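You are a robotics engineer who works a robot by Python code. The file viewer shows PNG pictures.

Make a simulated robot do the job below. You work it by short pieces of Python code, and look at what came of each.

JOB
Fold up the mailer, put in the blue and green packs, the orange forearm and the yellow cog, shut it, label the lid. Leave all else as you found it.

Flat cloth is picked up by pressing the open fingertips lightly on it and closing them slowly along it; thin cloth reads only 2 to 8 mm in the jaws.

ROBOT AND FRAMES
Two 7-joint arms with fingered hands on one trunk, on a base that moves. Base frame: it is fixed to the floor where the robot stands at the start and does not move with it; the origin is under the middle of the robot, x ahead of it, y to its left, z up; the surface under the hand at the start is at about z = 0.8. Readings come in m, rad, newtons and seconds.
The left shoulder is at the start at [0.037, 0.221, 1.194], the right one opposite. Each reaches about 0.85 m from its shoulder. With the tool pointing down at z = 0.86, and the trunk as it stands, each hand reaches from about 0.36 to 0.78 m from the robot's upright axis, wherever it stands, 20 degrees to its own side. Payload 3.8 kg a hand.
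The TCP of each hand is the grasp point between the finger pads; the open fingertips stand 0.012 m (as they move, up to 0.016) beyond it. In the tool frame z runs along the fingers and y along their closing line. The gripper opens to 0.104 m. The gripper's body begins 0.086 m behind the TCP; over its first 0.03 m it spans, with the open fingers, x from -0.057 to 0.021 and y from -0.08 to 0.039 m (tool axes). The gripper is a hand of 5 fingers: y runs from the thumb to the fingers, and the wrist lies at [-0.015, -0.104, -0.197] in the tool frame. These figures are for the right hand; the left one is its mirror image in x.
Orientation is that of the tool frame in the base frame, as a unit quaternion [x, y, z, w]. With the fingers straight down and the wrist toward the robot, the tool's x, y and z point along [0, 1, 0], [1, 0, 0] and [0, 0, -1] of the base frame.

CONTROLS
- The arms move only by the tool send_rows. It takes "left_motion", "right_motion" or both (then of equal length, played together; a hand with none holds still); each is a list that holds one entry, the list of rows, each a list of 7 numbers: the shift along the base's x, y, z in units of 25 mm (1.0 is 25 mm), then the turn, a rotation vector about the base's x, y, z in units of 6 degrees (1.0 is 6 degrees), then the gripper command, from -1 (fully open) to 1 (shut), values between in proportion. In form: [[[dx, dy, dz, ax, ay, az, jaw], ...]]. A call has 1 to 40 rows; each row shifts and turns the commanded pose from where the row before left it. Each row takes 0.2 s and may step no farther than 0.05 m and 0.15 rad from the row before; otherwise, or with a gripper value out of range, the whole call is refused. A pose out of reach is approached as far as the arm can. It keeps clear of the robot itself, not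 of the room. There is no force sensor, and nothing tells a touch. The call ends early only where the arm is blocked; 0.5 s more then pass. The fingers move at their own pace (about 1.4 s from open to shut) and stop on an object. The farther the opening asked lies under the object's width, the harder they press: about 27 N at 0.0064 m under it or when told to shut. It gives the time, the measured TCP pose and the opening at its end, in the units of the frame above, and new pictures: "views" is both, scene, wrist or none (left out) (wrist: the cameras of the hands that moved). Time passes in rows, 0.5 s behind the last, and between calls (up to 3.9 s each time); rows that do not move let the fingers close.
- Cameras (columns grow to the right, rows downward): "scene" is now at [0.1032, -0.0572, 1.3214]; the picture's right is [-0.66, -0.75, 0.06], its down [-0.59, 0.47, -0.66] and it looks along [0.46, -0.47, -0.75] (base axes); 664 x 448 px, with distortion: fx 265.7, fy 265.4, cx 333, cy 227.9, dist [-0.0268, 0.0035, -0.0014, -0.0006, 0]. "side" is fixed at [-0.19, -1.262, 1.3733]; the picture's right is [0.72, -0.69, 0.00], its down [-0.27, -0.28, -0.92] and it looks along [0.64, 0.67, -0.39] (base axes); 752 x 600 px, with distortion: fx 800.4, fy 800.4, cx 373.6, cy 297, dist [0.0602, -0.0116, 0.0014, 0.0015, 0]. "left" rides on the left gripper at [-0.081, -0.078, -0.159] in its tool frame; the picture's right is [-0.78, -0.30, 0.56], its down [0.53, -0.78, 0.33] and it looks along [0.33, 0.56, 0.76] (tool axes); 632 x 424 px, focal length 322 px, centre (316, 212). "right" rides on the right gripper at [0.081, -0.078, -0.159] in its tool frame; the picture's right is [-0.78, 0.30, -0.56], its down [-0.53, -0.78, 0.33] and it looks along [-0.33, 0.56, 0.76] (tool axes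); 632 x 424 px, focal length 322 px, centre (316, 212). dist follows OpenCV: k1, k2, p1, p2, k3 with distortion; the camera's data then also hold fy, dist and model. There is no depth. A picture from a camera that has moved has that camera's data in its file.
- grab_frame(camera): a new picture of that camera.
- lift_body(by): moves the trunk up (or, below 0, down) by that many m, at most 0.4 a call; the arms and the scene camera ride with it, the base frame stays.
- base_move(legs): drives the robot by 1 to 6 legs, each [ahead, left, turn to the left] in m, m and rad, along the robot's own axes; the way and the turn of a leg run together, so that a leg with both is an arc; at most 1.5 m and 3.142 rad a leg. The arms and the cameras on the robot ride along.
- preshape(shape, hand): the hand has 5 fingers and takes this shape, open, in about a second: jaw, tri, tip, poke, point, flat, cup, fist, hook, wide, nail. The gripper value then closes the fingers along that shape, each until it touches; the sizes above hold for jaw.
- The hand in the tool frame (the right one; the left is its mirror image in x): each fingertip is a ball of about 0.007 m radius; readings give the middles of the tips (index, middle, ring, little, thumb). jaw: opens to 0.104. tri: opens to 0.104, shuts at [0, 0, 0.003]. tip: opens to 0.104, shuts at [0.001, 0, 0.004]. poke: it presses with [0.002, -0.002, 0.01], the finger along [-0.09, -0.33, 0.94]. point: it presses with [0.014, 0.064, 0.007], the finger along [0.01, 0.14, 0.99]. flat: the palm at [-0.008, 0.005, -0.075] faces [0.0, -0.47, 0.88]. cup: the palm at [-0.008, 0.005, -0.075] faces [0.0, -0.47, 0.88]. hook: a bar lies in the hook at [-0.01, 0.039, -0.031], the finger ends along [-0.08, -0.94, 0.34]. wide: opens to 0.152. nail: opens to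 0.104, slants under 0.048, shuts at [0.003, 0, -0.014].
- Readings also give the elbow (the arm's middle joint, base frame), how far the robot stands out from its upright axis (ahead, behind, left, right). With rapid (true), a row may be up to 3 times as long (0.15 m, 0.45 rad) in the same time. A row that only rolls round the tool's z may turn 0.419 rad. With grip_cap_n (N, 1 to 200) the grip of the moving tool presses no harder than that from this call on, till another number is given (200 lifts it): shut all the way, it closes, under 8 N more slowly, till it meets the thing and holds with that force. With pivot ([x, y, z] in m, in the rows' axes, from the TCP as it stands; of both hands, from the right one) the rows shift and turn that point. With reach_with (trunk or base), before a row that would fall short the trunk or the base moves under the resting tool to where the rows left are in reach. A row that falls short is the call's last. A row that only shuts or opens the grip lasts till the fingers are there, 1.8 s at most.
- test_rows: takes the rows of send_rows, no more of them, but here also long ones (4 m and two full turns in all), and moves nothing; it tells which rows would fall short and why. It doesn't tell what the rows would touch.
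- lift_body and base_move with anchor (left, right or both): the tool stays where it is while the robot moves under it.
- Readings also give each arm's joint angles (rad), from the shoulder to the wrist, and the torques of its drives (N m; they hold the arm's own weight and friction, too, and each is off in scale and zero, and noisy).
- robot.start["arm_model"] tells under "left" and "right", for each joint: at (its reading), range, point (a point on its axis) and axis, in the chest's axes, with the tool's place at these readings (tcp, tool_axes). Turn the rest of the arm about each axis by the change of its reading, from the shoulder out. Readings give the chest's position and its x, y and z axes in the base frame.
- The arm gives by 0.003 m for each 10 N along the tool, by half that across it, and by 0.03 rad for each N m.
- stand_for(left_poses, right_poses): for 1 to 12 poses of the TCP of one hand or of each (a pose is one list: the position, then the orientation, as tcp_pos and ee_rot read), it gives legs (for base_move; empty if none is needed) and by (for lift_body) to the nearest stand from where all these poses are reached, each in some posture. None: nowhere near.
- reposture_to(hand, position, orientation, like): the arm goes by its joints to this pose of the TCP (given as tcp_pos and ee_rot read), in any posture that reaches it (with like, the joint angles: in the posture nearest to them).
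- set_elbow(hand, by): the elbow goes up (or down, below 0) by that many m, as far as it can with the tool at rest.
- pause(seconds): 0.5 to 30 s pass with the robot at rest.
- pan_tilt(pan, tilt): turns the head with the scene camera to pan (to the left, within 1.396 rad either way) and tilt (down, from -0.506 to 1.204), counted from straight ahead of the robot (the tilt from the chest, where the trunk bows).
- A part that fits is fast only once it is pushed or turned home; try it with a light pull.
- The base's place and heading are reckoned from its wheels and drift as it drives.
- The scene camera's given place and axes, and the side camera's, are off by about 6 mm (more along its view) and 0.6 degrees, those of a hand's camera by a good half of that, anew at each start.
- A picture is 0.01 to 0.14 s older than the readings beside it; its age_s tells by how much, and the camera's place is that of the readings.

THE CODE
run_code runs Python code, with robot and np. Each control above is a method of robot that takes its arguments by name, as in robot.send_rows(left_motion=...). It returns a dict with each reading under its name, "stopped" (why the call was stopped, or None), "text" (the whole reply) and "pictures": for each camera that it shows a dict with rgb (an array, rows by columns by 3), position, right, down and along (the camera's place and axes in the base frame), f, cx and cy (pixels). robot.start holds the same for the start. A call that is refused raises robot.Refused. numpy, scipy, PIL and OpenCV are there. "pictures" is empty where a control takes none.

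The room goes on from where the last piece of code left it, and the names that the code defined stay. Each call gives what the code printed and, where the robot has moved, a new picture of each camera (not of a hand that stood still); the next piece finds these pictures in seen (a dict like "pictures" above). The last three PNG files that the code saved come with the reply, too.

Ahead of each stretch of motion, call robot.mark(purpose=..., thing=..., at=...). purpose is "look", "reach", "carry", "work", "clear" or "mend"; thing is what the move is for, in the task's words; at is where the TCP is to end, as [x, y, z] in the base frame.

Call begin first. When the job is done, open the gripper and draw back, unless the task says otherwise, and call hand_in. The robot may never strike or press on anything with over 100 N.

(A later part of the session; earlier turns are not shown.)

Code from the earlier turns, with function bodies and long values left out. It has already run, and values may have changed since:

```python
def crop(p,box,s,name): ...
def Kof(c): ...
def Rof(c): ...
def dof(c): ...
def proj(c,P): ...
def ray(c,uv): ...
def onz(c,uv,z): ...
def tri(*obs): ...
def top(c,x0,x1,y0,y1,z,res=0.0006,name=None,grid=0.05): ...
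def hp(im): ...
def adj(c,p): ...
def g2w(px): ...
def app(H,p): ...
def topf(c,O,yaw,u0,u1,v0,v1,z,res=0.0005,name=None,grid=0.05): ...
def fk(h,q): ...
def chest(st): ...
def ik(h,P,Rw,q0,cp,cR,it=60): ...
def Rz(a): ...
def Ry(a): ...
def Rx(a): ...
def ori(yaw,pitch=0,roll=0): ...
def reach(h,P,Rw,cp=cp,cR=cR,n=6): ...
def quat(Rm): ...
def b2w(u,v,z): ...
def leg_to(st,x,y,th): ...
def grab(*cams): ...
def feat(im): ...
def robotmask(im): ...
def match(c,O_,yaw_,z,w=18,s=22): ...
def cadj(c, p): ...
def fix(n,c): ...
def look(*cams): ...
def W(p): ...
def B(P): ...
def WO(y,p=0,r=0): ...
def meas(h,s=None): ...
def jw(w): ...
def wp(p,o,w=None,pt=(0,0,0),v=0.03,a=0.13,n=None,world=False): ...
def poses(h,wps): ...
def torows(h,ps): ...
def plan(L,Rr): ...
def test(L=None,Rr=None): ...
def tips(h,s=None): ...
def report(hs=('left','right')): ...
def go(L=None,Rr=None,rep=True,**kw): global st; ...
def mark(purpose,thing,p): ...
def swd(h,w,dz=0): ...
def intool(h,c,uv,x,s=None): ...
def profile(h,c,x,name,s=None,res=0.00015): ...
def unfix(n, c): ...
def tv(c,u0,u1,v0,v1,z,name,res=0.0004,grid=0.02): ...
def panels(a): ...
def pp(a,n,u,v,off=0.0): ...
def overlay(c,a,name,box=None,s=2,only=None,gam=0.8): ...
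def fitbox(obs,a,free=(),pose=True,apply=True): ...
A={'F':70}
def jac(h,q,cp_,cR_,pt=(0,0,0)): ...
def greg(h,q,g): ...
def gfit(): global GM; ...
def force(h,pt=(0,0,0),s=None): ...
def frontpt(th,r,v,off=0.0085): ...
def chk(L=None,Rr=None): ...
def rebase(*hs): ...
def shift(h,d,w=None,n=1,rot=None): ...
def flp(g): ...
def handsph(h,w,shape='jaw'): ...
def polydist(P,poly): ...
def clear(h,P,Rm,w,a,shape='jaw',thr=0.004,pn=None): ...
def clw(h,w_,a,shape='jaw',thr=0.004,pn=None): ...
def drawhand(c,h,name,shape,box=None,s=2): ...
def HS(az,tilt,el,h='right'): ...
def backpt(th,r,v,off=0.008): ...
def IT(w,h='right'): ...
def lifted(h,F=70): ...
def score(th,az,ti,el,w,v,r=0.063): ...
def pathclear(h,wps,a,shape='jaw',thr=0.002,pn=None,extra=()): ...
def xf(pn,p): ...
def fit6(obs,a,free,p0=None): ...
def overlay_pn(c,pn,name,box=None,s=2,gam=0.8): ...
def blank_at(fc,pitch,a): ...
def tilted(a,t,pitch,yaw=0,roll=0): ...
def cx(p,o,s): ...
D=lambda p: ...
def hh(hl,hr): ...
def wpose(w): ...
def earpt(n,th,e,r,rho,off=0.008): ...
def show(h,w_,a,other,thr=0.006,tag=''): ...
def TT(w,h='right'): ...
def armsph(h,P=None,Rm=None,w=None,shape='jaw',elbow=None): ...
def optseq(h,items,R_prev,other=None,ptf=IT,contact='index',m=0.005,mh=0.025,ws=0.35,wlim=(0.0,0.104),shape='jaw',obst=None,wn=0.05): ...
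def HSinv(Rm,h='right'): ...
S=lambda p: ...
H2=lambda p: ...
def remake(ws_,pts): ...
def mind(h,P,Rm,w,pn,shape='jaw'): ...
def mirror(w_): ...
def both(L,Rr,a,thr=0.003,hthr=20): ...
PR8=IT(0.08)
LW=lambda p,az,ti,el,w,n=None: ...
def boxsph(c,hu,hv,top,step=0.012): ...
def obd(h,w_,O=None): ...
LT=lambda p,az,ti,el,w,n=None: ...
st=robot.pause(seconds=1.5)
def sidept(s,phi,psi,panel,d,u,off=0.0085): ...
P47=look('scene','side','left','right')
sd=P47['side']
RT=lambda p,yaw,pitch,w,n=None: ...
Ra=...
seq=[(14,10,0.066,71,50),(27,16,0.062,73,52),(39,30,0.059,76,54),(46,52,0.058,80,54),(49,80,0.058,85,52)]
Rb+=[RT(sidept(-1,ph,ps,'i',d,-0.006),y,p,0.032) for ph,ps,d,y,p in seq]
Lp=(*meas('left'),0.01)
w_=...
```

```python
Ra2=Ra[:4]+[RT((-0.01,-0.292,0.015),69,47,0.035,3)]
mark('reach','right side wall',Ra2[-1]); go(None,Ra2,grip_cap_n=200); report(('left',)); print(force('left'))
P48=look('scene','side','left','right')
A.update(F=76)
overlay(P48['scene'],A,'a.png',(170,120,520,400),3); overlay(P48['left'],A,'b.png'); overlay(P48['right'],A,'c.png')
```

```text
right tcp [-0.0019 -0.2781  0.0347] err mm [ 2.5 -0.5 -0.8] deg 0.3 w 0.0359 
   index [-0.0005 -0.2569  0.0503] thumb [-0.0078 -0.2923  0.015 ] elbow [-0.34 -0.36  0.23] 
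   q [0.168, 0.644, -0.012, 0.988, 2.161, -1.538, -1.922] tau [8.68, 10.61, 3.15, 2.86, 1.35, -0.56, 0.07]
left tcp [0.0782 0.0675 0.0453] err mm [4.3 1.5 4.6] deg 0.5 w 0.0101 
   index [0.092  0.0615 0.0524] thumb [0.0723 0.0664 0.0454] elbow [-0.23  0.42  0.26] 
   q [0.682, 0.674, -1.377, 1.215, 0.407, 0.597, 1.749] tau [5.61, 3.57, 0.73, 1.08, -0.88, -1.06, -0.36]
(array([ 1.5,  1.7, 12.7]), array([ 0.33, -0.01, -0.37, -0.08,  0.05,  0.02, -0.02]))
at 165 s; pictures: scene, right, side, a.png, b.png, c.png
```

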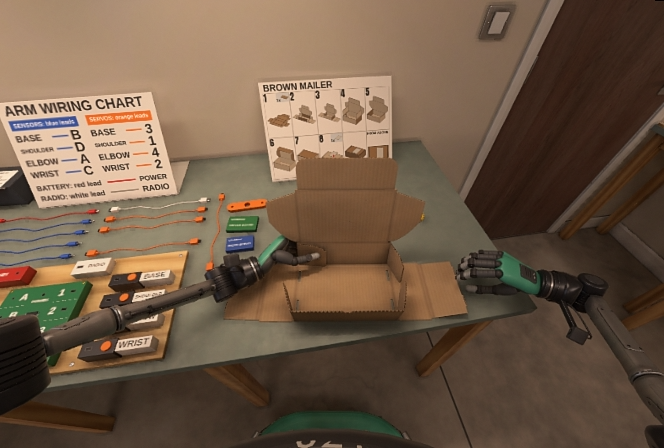

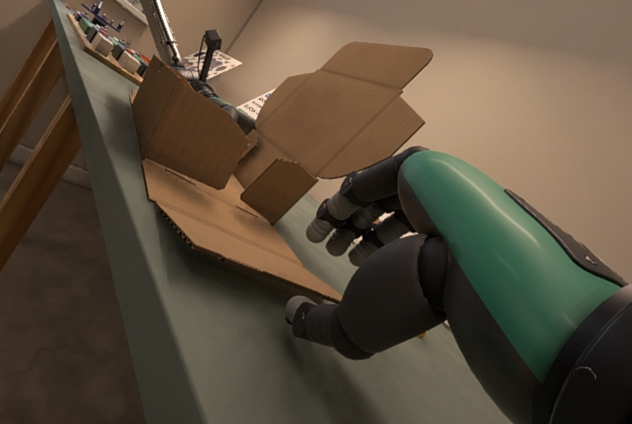

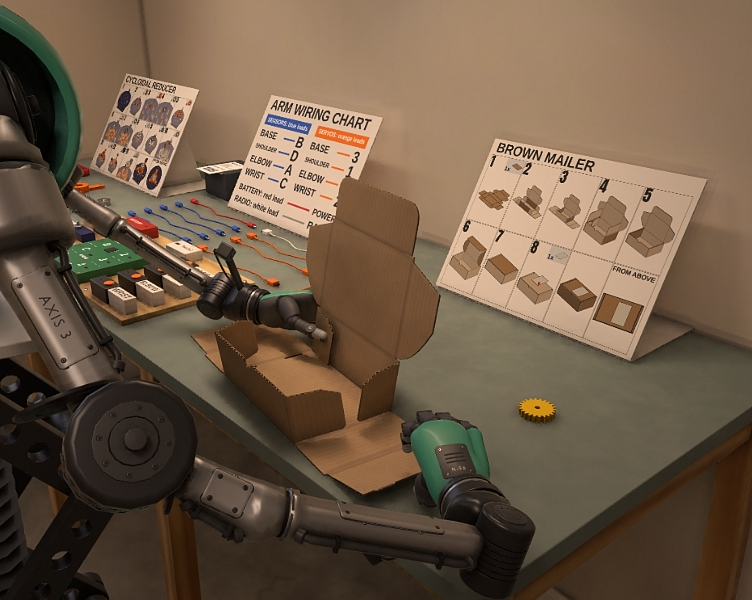

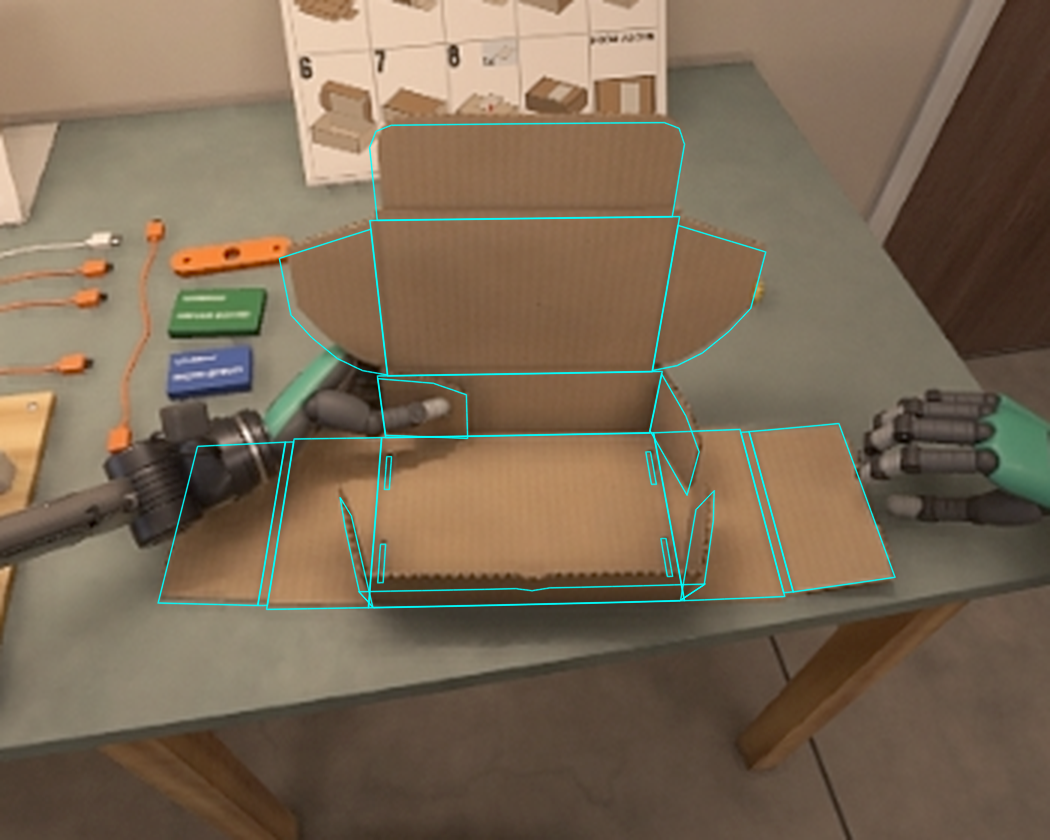

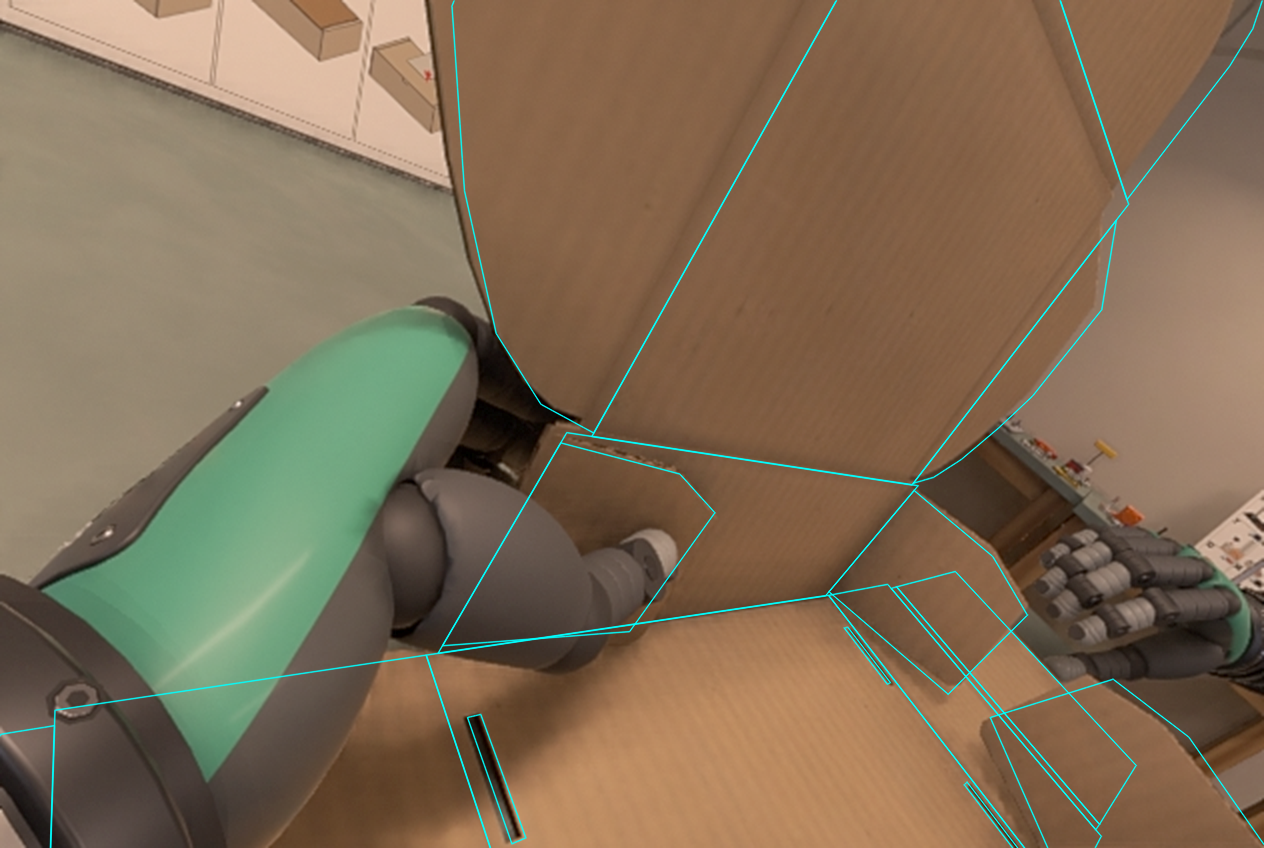

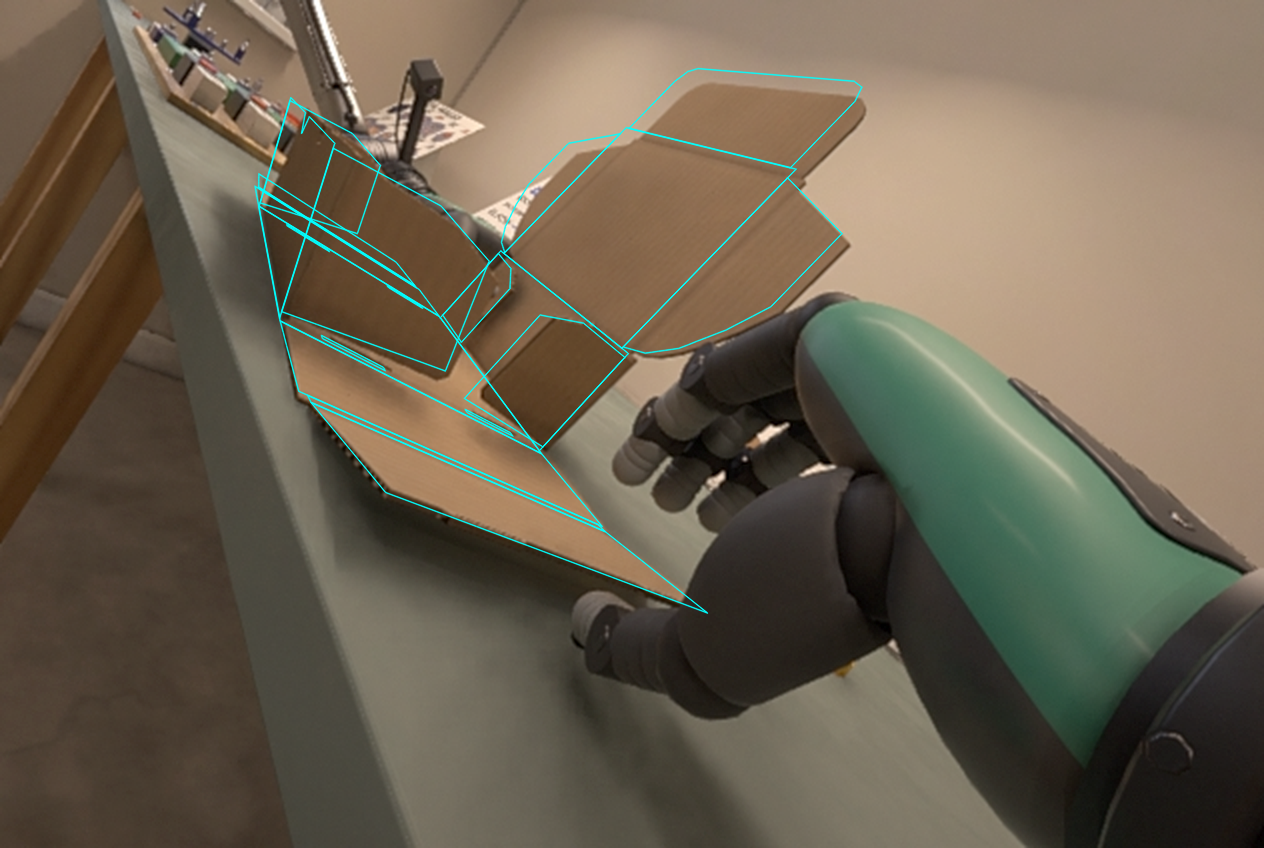

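```python
A.update(F=81,B=80); rebase('right')
Rb=[RT((-0.008,-0.283,0.0102),70,48,0.035,1),RT((-0.006,-0.265,0.0102),70,48,0.035,2)]+[RT(sidept(-1,ph,ps,'i',d,-0.006),y,p,0.035) for ph,ps,d,y,p in seq[:3]]
mark('work','right side wall',Rb[-1]); go(None,Rb); print(force('left'))
P49=look('scene','side','left','right')
a=dict(A,oR=39,iR=30,eFR=78,eBR=78)
overlay(P49['scene'],a,'a.png',(170,120,520,400),3); overlay(P49['left'],a,'b.png'); overlay(P49['right'],a,'c.png')
```

```text
right tcp [-0.0047 -0.1939  0.1267] err mm [-1.8  1.3 -1.1] deg 0.3 w 0.0328 
   index [-0.0063 -0.1747  0.1447] thumb [-0.0074 -0.2052  0.1032] elbow [-0.36 -0.36  0.22] 
   q [0.077, 0.639, -0.01, 1.393, 2.244, -1.454, -1.688] tau [8.44, 7.5, 3.27, 3.07, 1.48, -0.4, 0.05]
(array([ 2.6,  1.2, 11.8]), array([ 0.63, -0.09, -0.52, -0.28,  0.  ,  0.03,  0.01]))
at 168 s; pictures: scene, right, side, a.png, b.png, c.png
```

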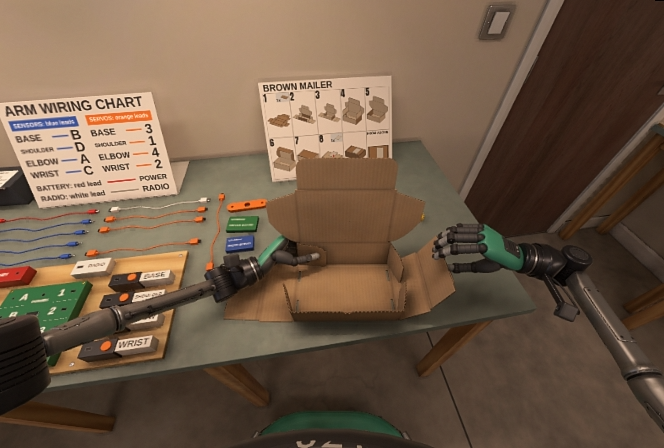

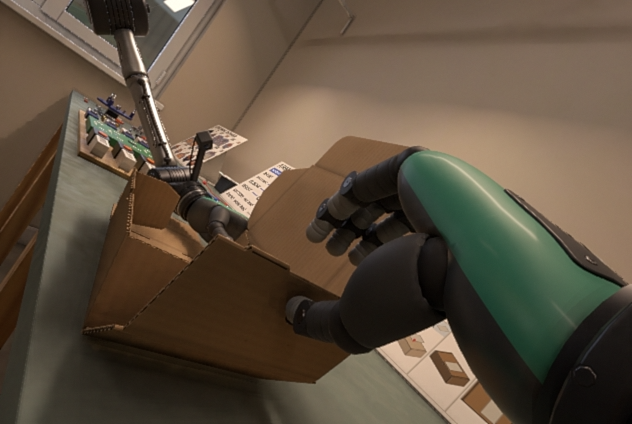

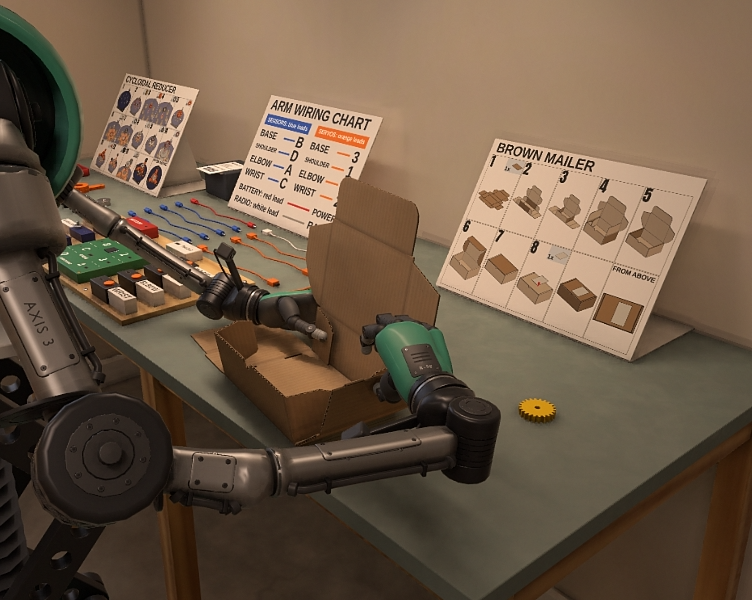

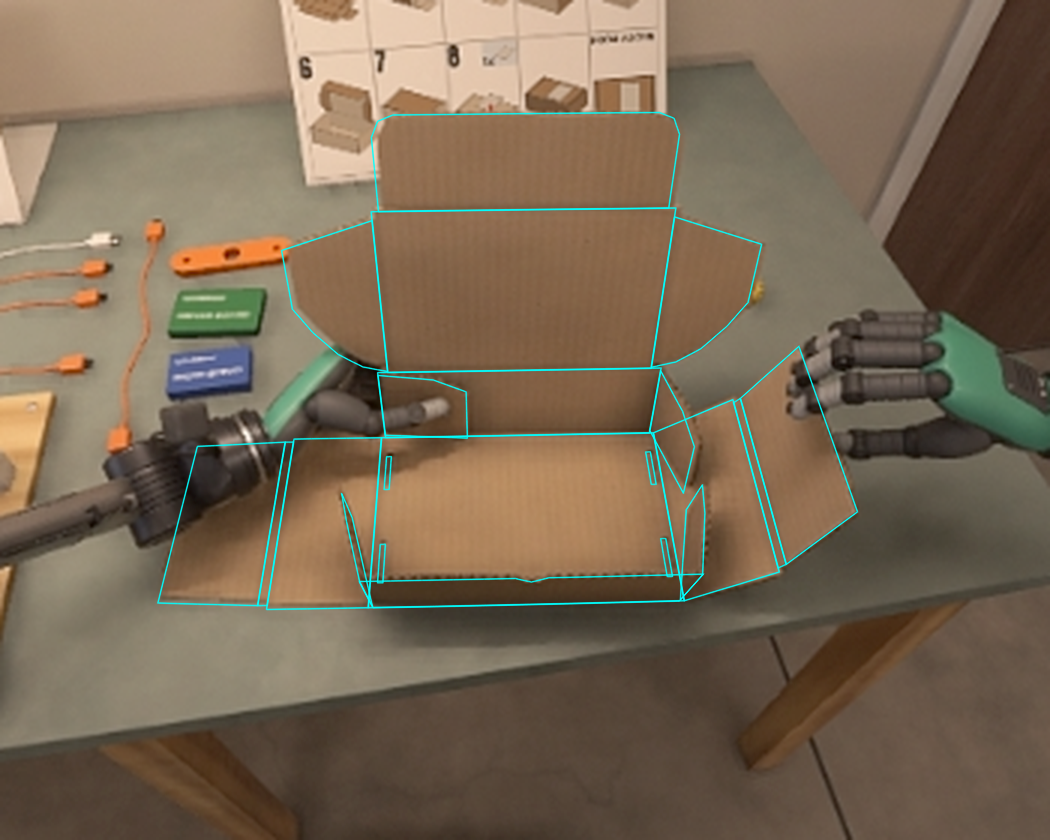

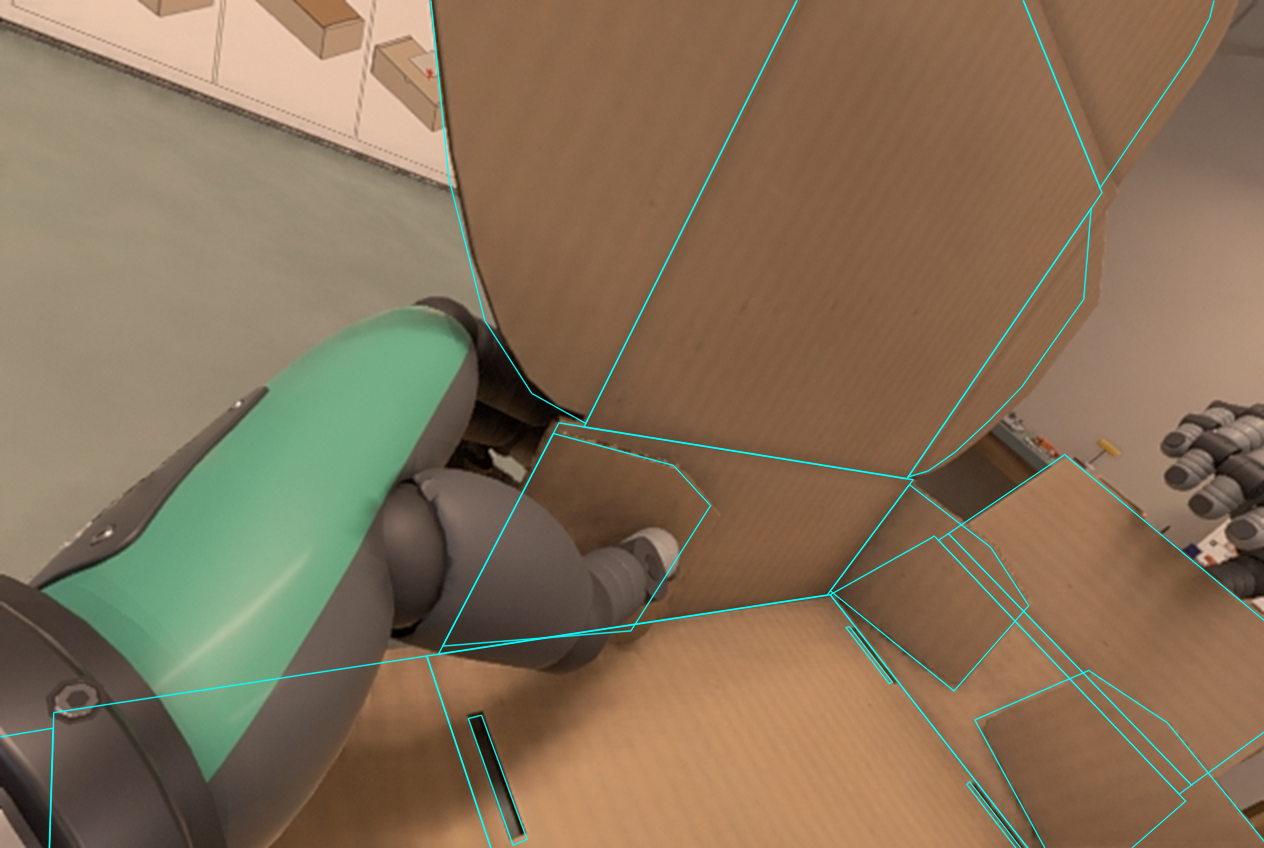

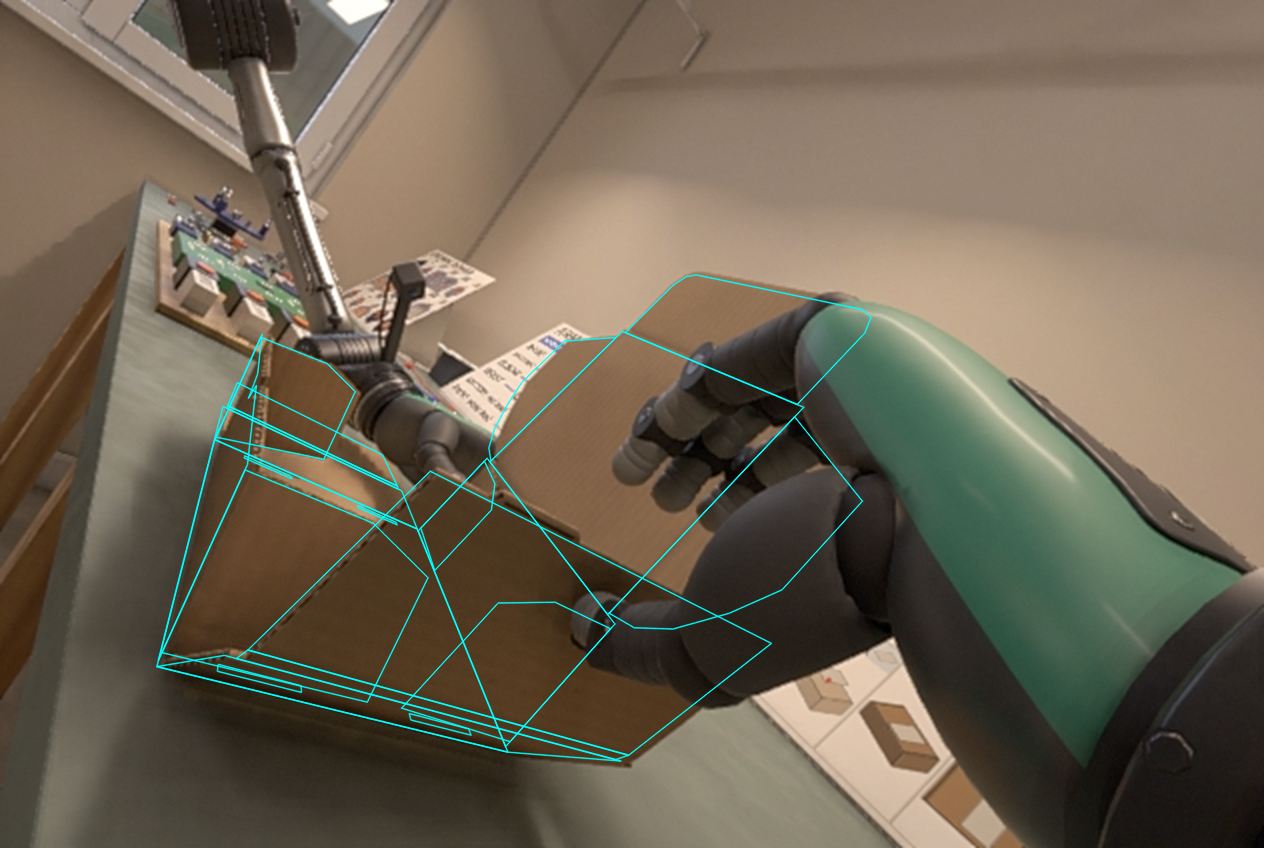

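```python
def RF(p,yaw,pitch,w,n=None,h='right'): return wp(p,(yaw,pitch),w,pt=(0,w/2+0.007,0.004),n=n)
def two(s,ph,ps,rt,df,u=-0.008,toff=0.0085,foff=0.008,n=None):
    t=sidept(s,ph,ps,'o',rt,u,toff); f=sidept(s,ph,ps,'i',df,u,foff); d=f-t; Ld=np.linalg.norm(d); w=Ld-0.015
    pitch=np.degrees(np.arctan2(d[2],-s*d[1])+np.arctan2(0.0013,Ld)); return RT(t,-s*90,pitch,max(w,0),n),round(pitch),round(w,3)
Rc=[(RT(sidept(-1,48,42,'i',0.052,-0.007),80,56,0.028),48,42),(RT(sidept(-1,58,52,'i',0.043,-0.008),85,60,0.022),58,52),(RT(sidept(-1,67,60,'i',0.033,-0.008),90,62,0.014),67,60)]
Rc+=[(RF(sidept(-1,68,65,'i',0.061,-0.008,0.008),90,42,0.02),68,65),(RF(sidept(-1,69,70,'i',0.06,-0.008,0.008),90,42,0.054),69,70)]
for ph,ps,rt,df in [(71,74,0.061,0.06),(87,80,0.06,0.058),(89,100,0.056,0.056),(89,125,0.05,0.054),(89,148,0.042,0.053),(89,160,0.036,0.053)]:
    w_,p_,ww=two(-1,ph,ps,rt,df); Rc.append((w_,ph,ps)); print(ph,ps,p_,ww)
for w_,ph,ps in Rc: show('right',w_,dict(A,oR=ph,iR=ps,eFR=85,eBR=85),Lp,thr=0.004,tag=(ph,ps,B(w_['P']-w_['R']@w_['pt']+w_['R']@[-0.015,-0.104,-0.197]).round(2)))
chk(None,[r[0] for r in Rc])
```

```text
71 74 52 0.066
87 80 33 0.063
89 100 19 0.059
89 125 5 0.049
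89 148 -5 0.035
89 160 -7 0.027
(48, 42, array([-0.03, -0.39,  0.16])) [-0.007 -0.177  0.115] 0.514 (235, 'index_tip', 'middle_tip') {'iR:thumb_tip': 0}
(58, 52, array([-0.01, -0.37,  0.14])) [-0.008 -0.15   0.114] 0.529 (214, 'index_tip', 'ring_tip') {'iR:ring_tip': 0, 'iR:middle_tip': -3, 'iR:index_tip': -3, 'iR:thumb_tip': 0}
(67, 60, array([ 0.01, -0.35,  0.12])) [-0.008 -0.132  0.108] 0.548 (196, 'index_tip', 'ring_tip') {'iR:middle_tip': 3, 'iR:index_tip': 4, 'iR:thumb_tip': 0}
(68, 65, array([ 0.01, -0.33,  0.2 ])) [-0.008 -0.107  0.127] 0.501 (185, 'index_tip', 'ring_tip') {'iR:ring_tip': 3, 'iR:middle_tip': -1, 'iR:index_tip': 0, 'iR:thumb_tip': 4}
(69, 70, array([ 0.01, -0.34,  0.18])) [-0.008 -0.101  0.123] 0.512 (179, 'index_tip', 'ring_tip') {'sR:thumb_tip': 3, 'iR:ring_tip': 4, 'iR:middle_tip': 0, 'iR:index_tip': 1, 'iR:thumb_tip': 3}
(71, 74, array([ 0.01, -0.34,  0.13])) [-0.008 -0.144  0.056] 0.542 (171, 'index_tip', 'ring_tip') {'oR:thumb_tip': 0, 'iR:ring_tip': 3, 'iR:middle_tip': 0, 'iR:index_tip': 1}
(87, 80, array([ 0.01, -0.29,  0.19])) [-0.008 -0.128  0.06 ] 0.492 (136, 'thumb_tip', 'ring_tip') {'eFR:thumb_tip': 1, 'oR:thumb_tip': 0, 'iR:ring_tip': 3, 'iR:middle_tip': 0, 'iR:index_tip': 1}
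(89, 100, array([ 0.01, -0.25,  0.22])) [-0.008 -0.126  0.057] 0.469 (122, 'thumb_tip', 'ring_tip') {'eFR:thumb_tip': -1, 'oR:thumb_tip': 0, 'iR:ring_tip': 3, 'iR:middle_tip': 0, 'iR:index_tip': 1}
(89, 125, array([ 0.01, -0.22,  0.24])) [-0.008 -0.126  0.051] 0.456 (122, 'thumb_tip', 'little_tip') {'eFR:thumb': 2, 'eFR:thumb_tip': -1, 'oR:thumb': 2, 'oR:thumb_tip': 0, 'sR:thumb': 3, 'iR:ring_tip': 3, 'iR:middle_tip': 0, 'iR:index_tip': 0}
(89, 148, array([ 0.01, -0.19,  0.25])) [-0.008 -0.126  0.043] 0.452 (122, 'index_tip', 'little') {'eFR:thumb': 0, 'eFR:thumb_tip': -2, 'oR:thumb': 0, 'oR:thumb_tip': 0, 'sR:thumb': 1, 'iR:ring_tip': 2, 'iR:middle_tip': 0, 'iR:index_tip': 0}
(89, 160, array([ 0.01, -0.18,  0.25])) [-0.008 -0.126  0.037] 0.453 (123, 'index_tip', 'little') {'eFR:thumb': -1, 'eFR:thumb_tip': -2, 'oR:thumb': 0, 'oR:thumb_tip': 0, 'sR:thumb': 2, 'iR:ring_tip': 2, 'iR:middle_tip': 0, 'iR:index_tip': 0}
19 rows: ok
at 168 s; pictures: scene, side
```

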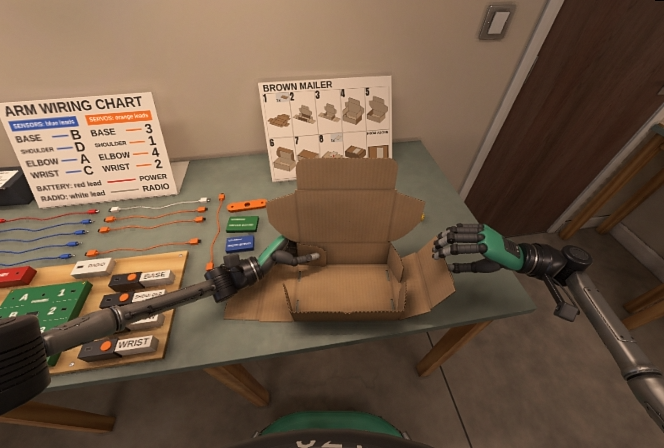

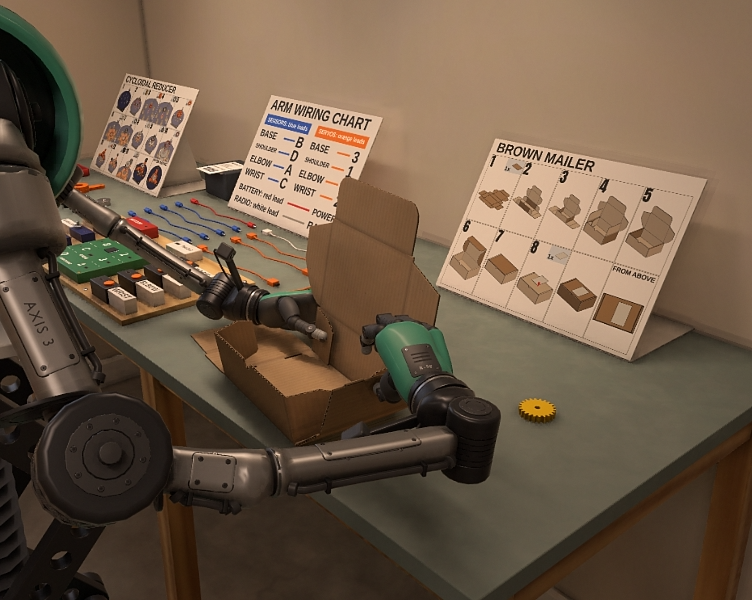

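```python
R3=[RT(sidept(-1,48,42,'i',0.052,-0.007),80,56,0.038),RT(sidept(-1,58,52,'i',0.044,-0.008),85,59,0.04),RT(sidept(-1,66,61,'i',0.037,-0.008),90,61,0.04)]
mark('work','right side wall',R3[-1]); go(None,R3); print(force('left'))
P50=look('scene','side','left','right')
a=dict(A,oR=66,iR=61,eFR=85,eBR=85)
overlay(P50['scene'],a,'a.png',(170,120,520,400),3); overlay(P50['left'],a,'b.png'); overlay(P50['right'],a,'c.png')
```

```text
right tcp [-0.0094 -0.1184  0.1356] err mm [-1.4  0.9 -0.9] deg 0.5 w 0.0412 
   index [-0.0156 -0.1025  0.1572] thumb [-0.0105 -0.1299  0.1093] elbow [-0.31 -0.32  0.21] 
   q [0.255, 0.501, -0.171, 1.274, 2.234, -1.616, -1.702] tau [9.95, 6.05, 2.64, 3.5, 1.27, -0.16, 0.07]
(array([-1.1,  2.6,  8.7]), array([ 1.16,  0.49, -0.69,  0.34, -0.04, -0.04, -0.02]))
at 170 s; pictures: scene, right, side, a.png, b.png, c.png
```

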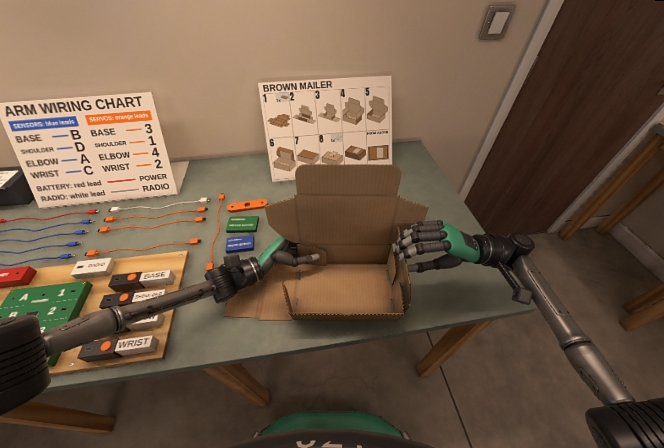

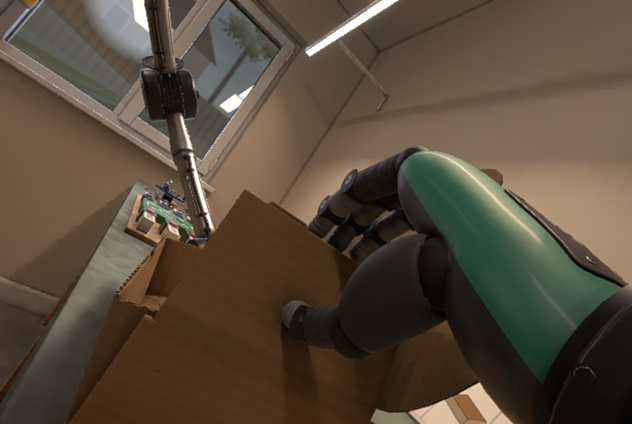

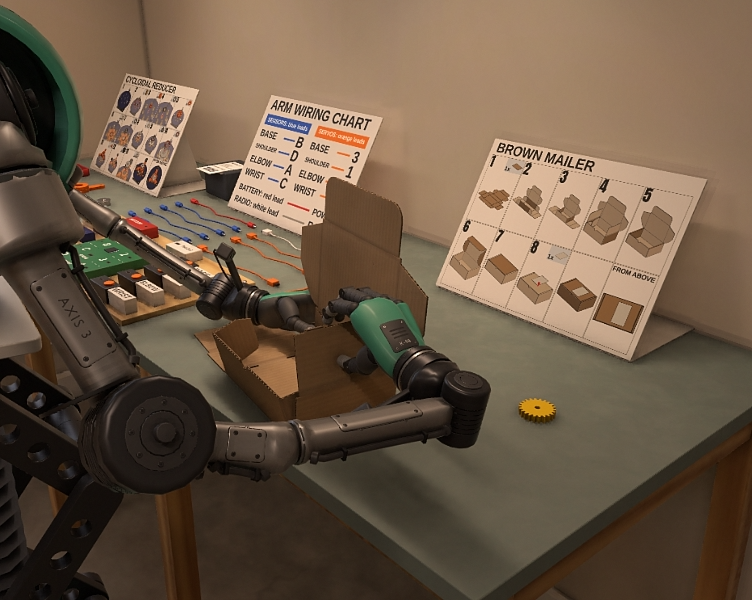

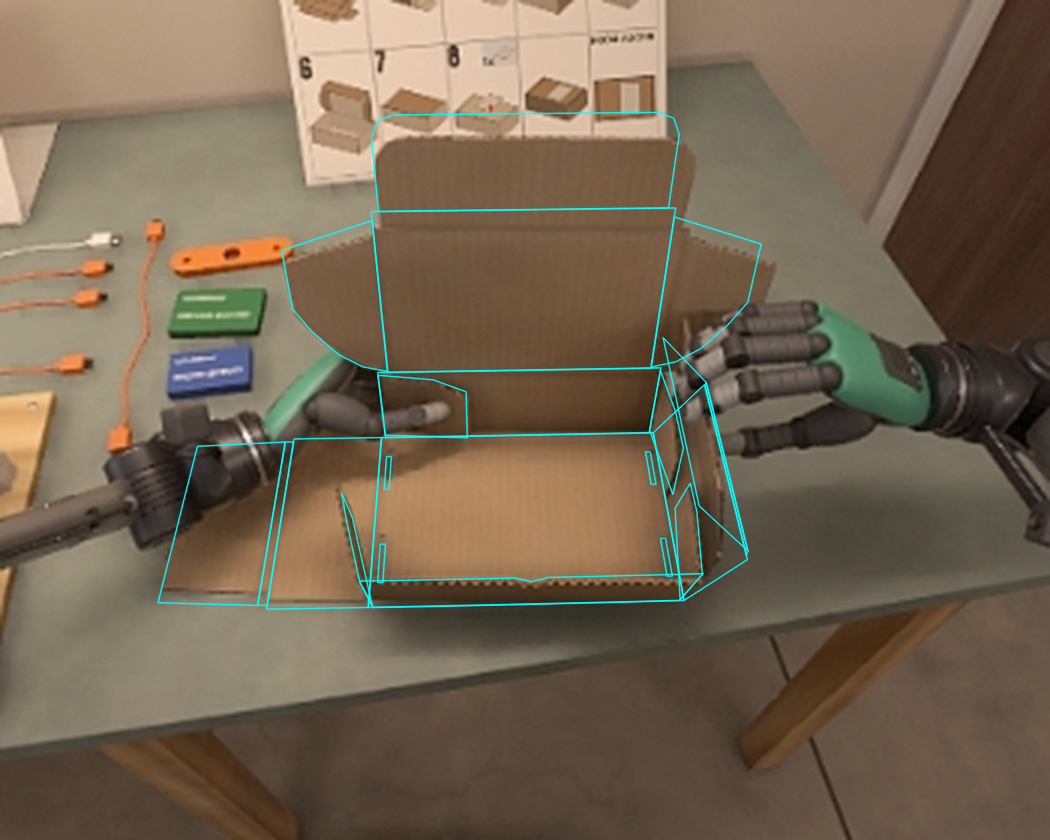

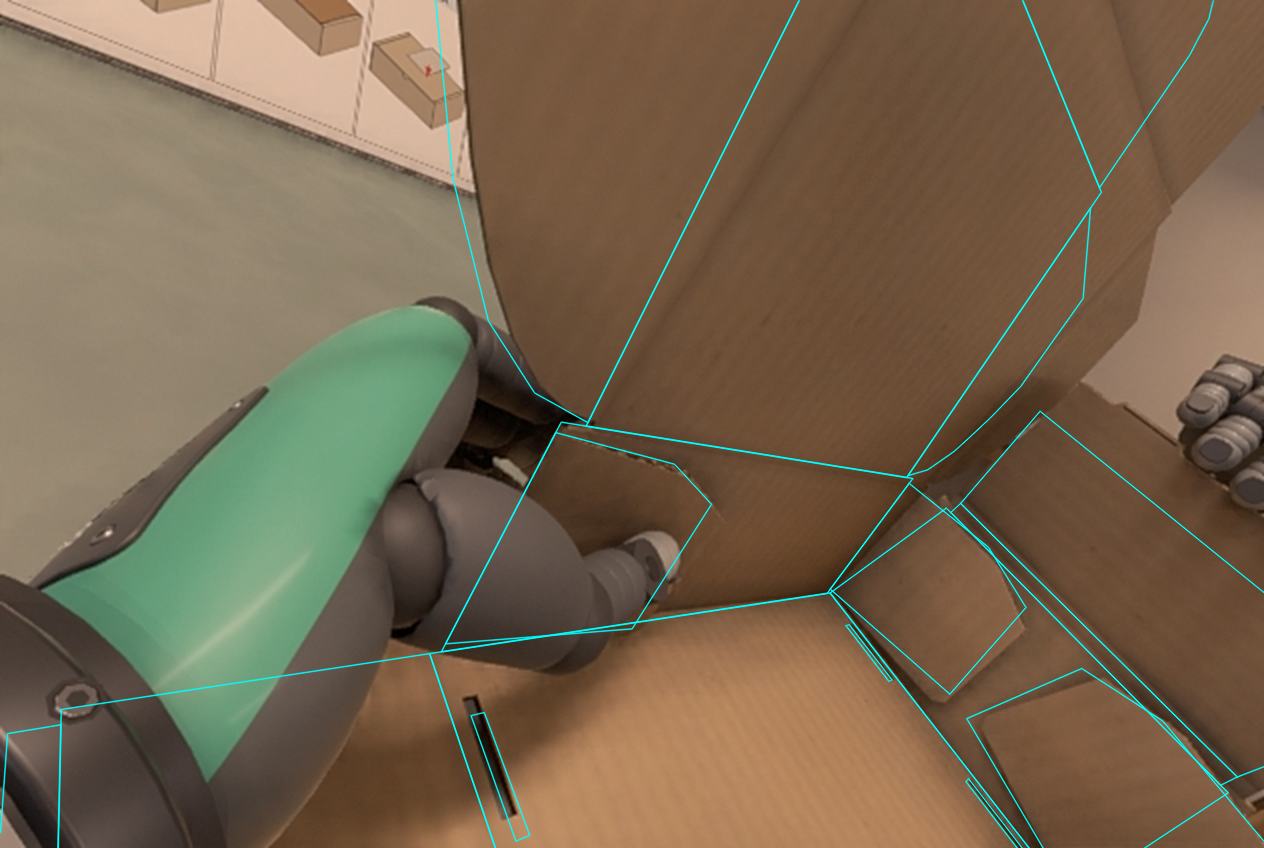

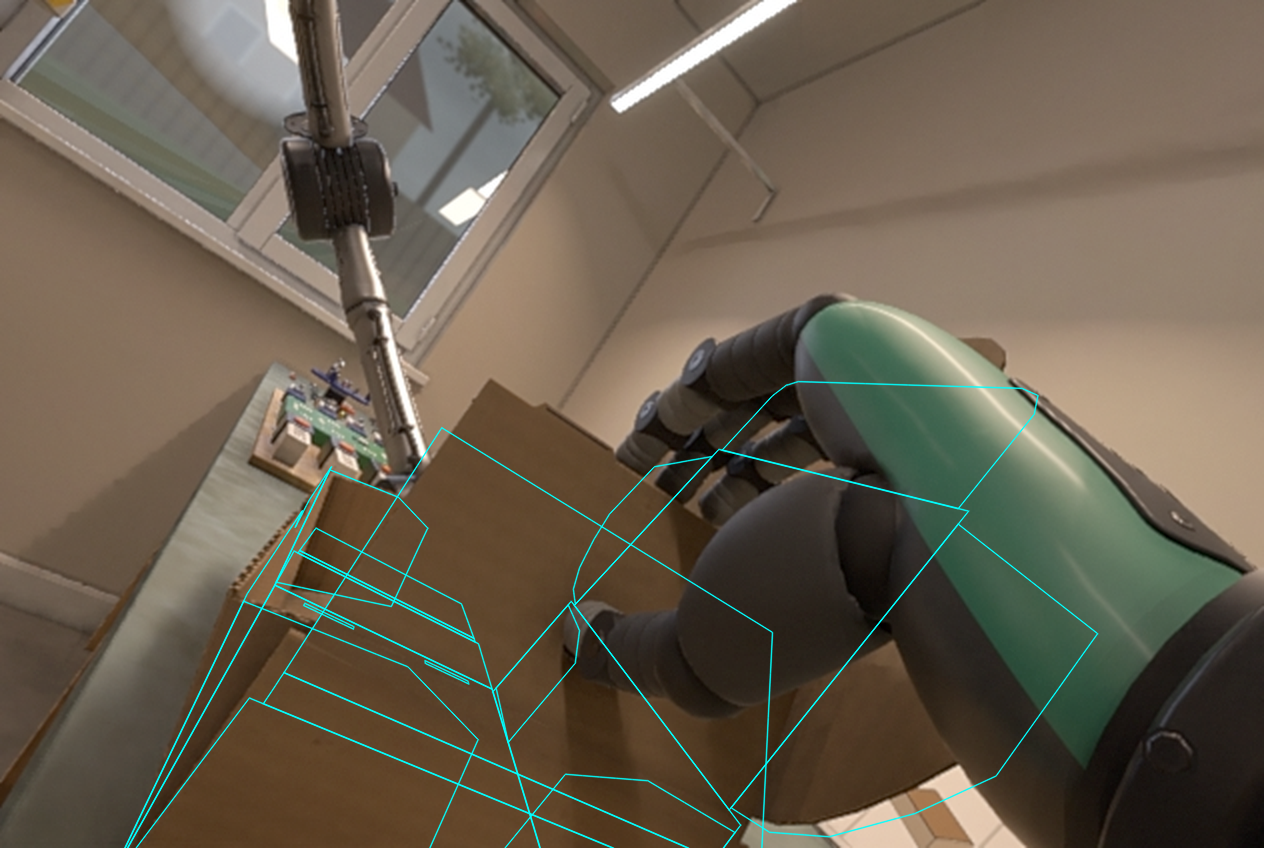

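```python
sc,sd,rc,lc=P50['scene'],P50['side'],P50['right'],P50['left']
obs=[(rc,H2((491,380)),'iR',-0.068,-0.272),(rc,H2((289,629)),'oR',-0.074,-0.191),(rc,H2((545,404)),'iR',-0.055,-0.2755),(rc,H2((233,590)),'F',-0.149,-0.114),
(lc,H2((1082,383)),'iR',0.068,-0.272),(lc,H2((470,697)),'base',0.055,0.109),(lc,H2((510,818)),'base',0.024,0.109),(lc,H2((832,593)),'base',0.074,-0.114),
(sc,S((163,592)),'iL',-0.068,0.272),(sc,S((378,228)),'lid',0.293,0.103),(sc,S((687,226)),'lid',0.293,-0.103),(sc,S((383,535)),'base',-0.024,0.109),(sd,(295,336),'iR',-0.068,-0.272),(sd,(241,367),'F',-0.149,-0.114)]
obs=obs[:-1]
p6,aa=fit6(obs,dict(A,oR=78,iR=40,B=86,F=80),('oR','iR','B','F'))
print(xf(panels(aa),p6)['base'].round(4)); report(('left',))
crop(sd,(180,270,450,460),4,'a.png'); crop(sc,(270,220,450,330),6,'b.png')
```

```text
t [ 0.0035 -0.0014 -0.0032] rot [-0.5  0.9 -1.6] {'oR': 84.5, 'iR': 9.7, 'B': 86.5, 'F': 77.6} res [2.6 2.  5.8 1.4 2.3 0.7 1.5 3.4 0.7 0.7 2.1 1.  2. ]
[[-0.0738 -0.1157 -0.    ]
 [-0.0671  0.1172 -0.002 ]
 [ 0.0808  0.1129 -0.0043]
 [ 0.0741 -0.12   -0.0024]]
left tcp [0.0755 0.0672 0.0427] err mm [1.6 1.1 2. ] deg 0.4 w 0.0093 
   index [0.0854 0.0598 0.0538] thumb [0.0668 0.0659 0.0444] elbow [-0.23  0.42  0.26] 
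   q [0.681, 0.674, -1.379, 1.216, 0.407, 0.593, 1.749] tau [9.4, 3.25, 2.83, 2.47, -0.37, -0.48, -0.19]
at 170 s; pictures: a.png, b.png
```

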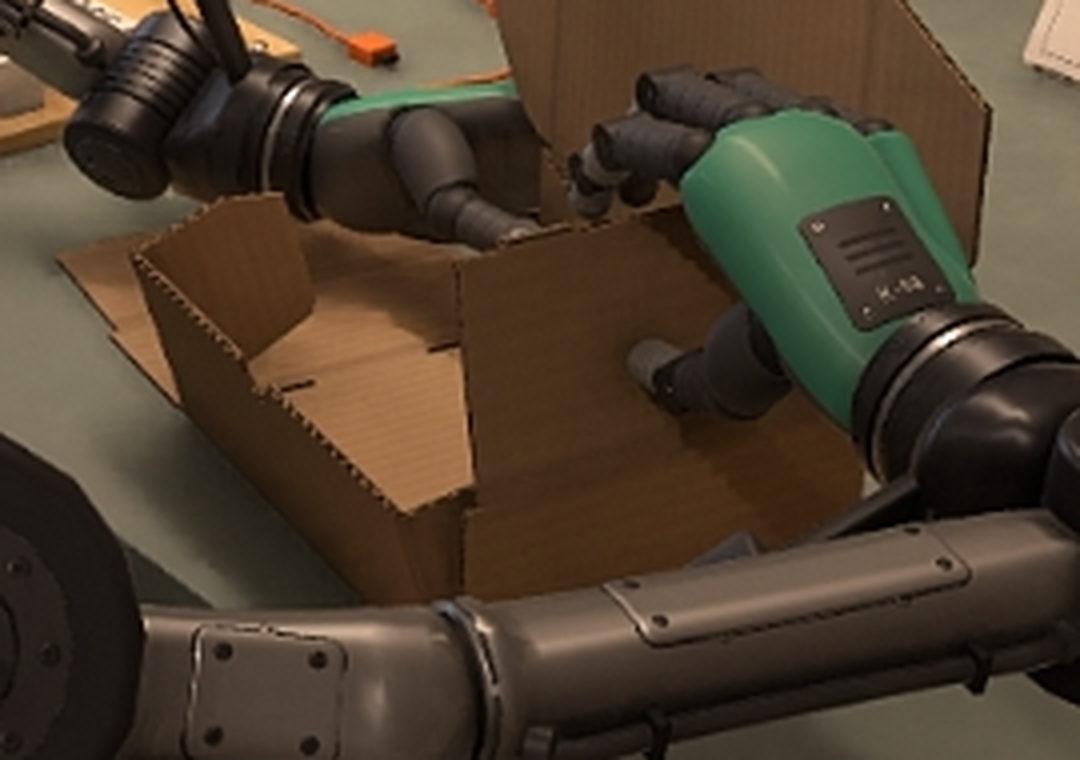

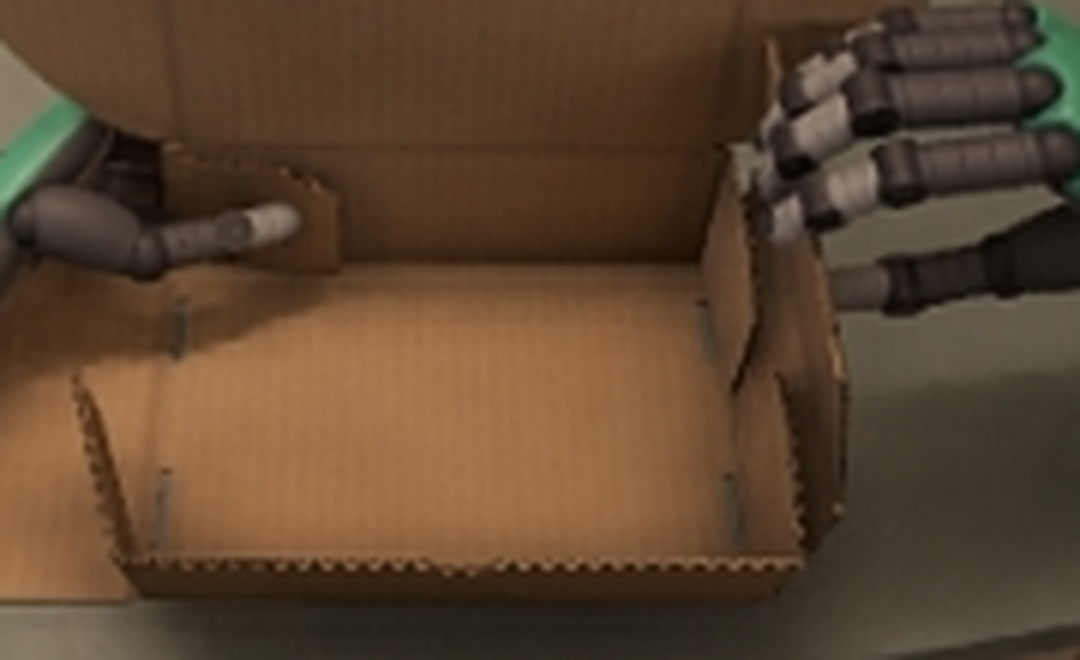

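```python
print(force('right',TT(0.04))); print(tips('right')); print(np.array(st['right_fingertips']))
pn=xf(panels(aa),p6); print(pn['iR'].round(4),pn['oR'].round(4))
print(clear('right',*meas('right'),0.041,aa,thr=0.012,pn=pn))
overlay(lc,None,'a.png',(480,150,632,330),6,gam=0.6); overlay(rc,None,'b.png',(200,150,420,380),4.5,gam=0.55); overlay(sd,None,'c.png',(280,275,400,400),8,gam=0.6)
```

```text
(array([0.1, 0.2, 0.2]), array([ 0.33,  0.44, -0.52, -0.25,  0.05, -0.02, -0.04]))
[[-0.0156 -0.1025  0.1572]
 [ 0.001  -0.102   0.1576]
 [ 0.0174 -0.1048  0.1603]
 [ 0.0334 -0.1152  0.1675]
 [-0.0105 -0.1299  0.1093]]
[[ 0.006   0.0266  0.0035]
 [-0.0106  0.0271  0.0037]
 [-0.027   0.028   0.    ]
 [-0.043   0.0292 -0.0126]
 [ 0.0013 -0.0286  0.0025]]
[[-0.0697 -0.1223  0.0811]
 [-0.0653 -0.1164  0.1548]
 [ 0.0706 -0.1203  0.1526]
 [ 0.0723 -0.1264  0.0789]] [[-0.0738 -0.1157 -0.    ]
 [-0.0728 -0.1222  0.0742]
 [ 0.0751 -0.1265  0.0718]
 [ 0.0741 -0.12   -0.0024]]
{('iR', 'index'): 7, ('iR', 'index_tip'): 6, ('iR', 'ring_tip'): 6, ('iR', 'middle_tip'): 7, ('iR', 'ring'): 8, ('iR', 'middle'): 7, ('iR', 'little_tip'): 5, ('iR', 'thumb_tip'): -1}
at 170 s; pictures: a.png, b.png, c.png
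```

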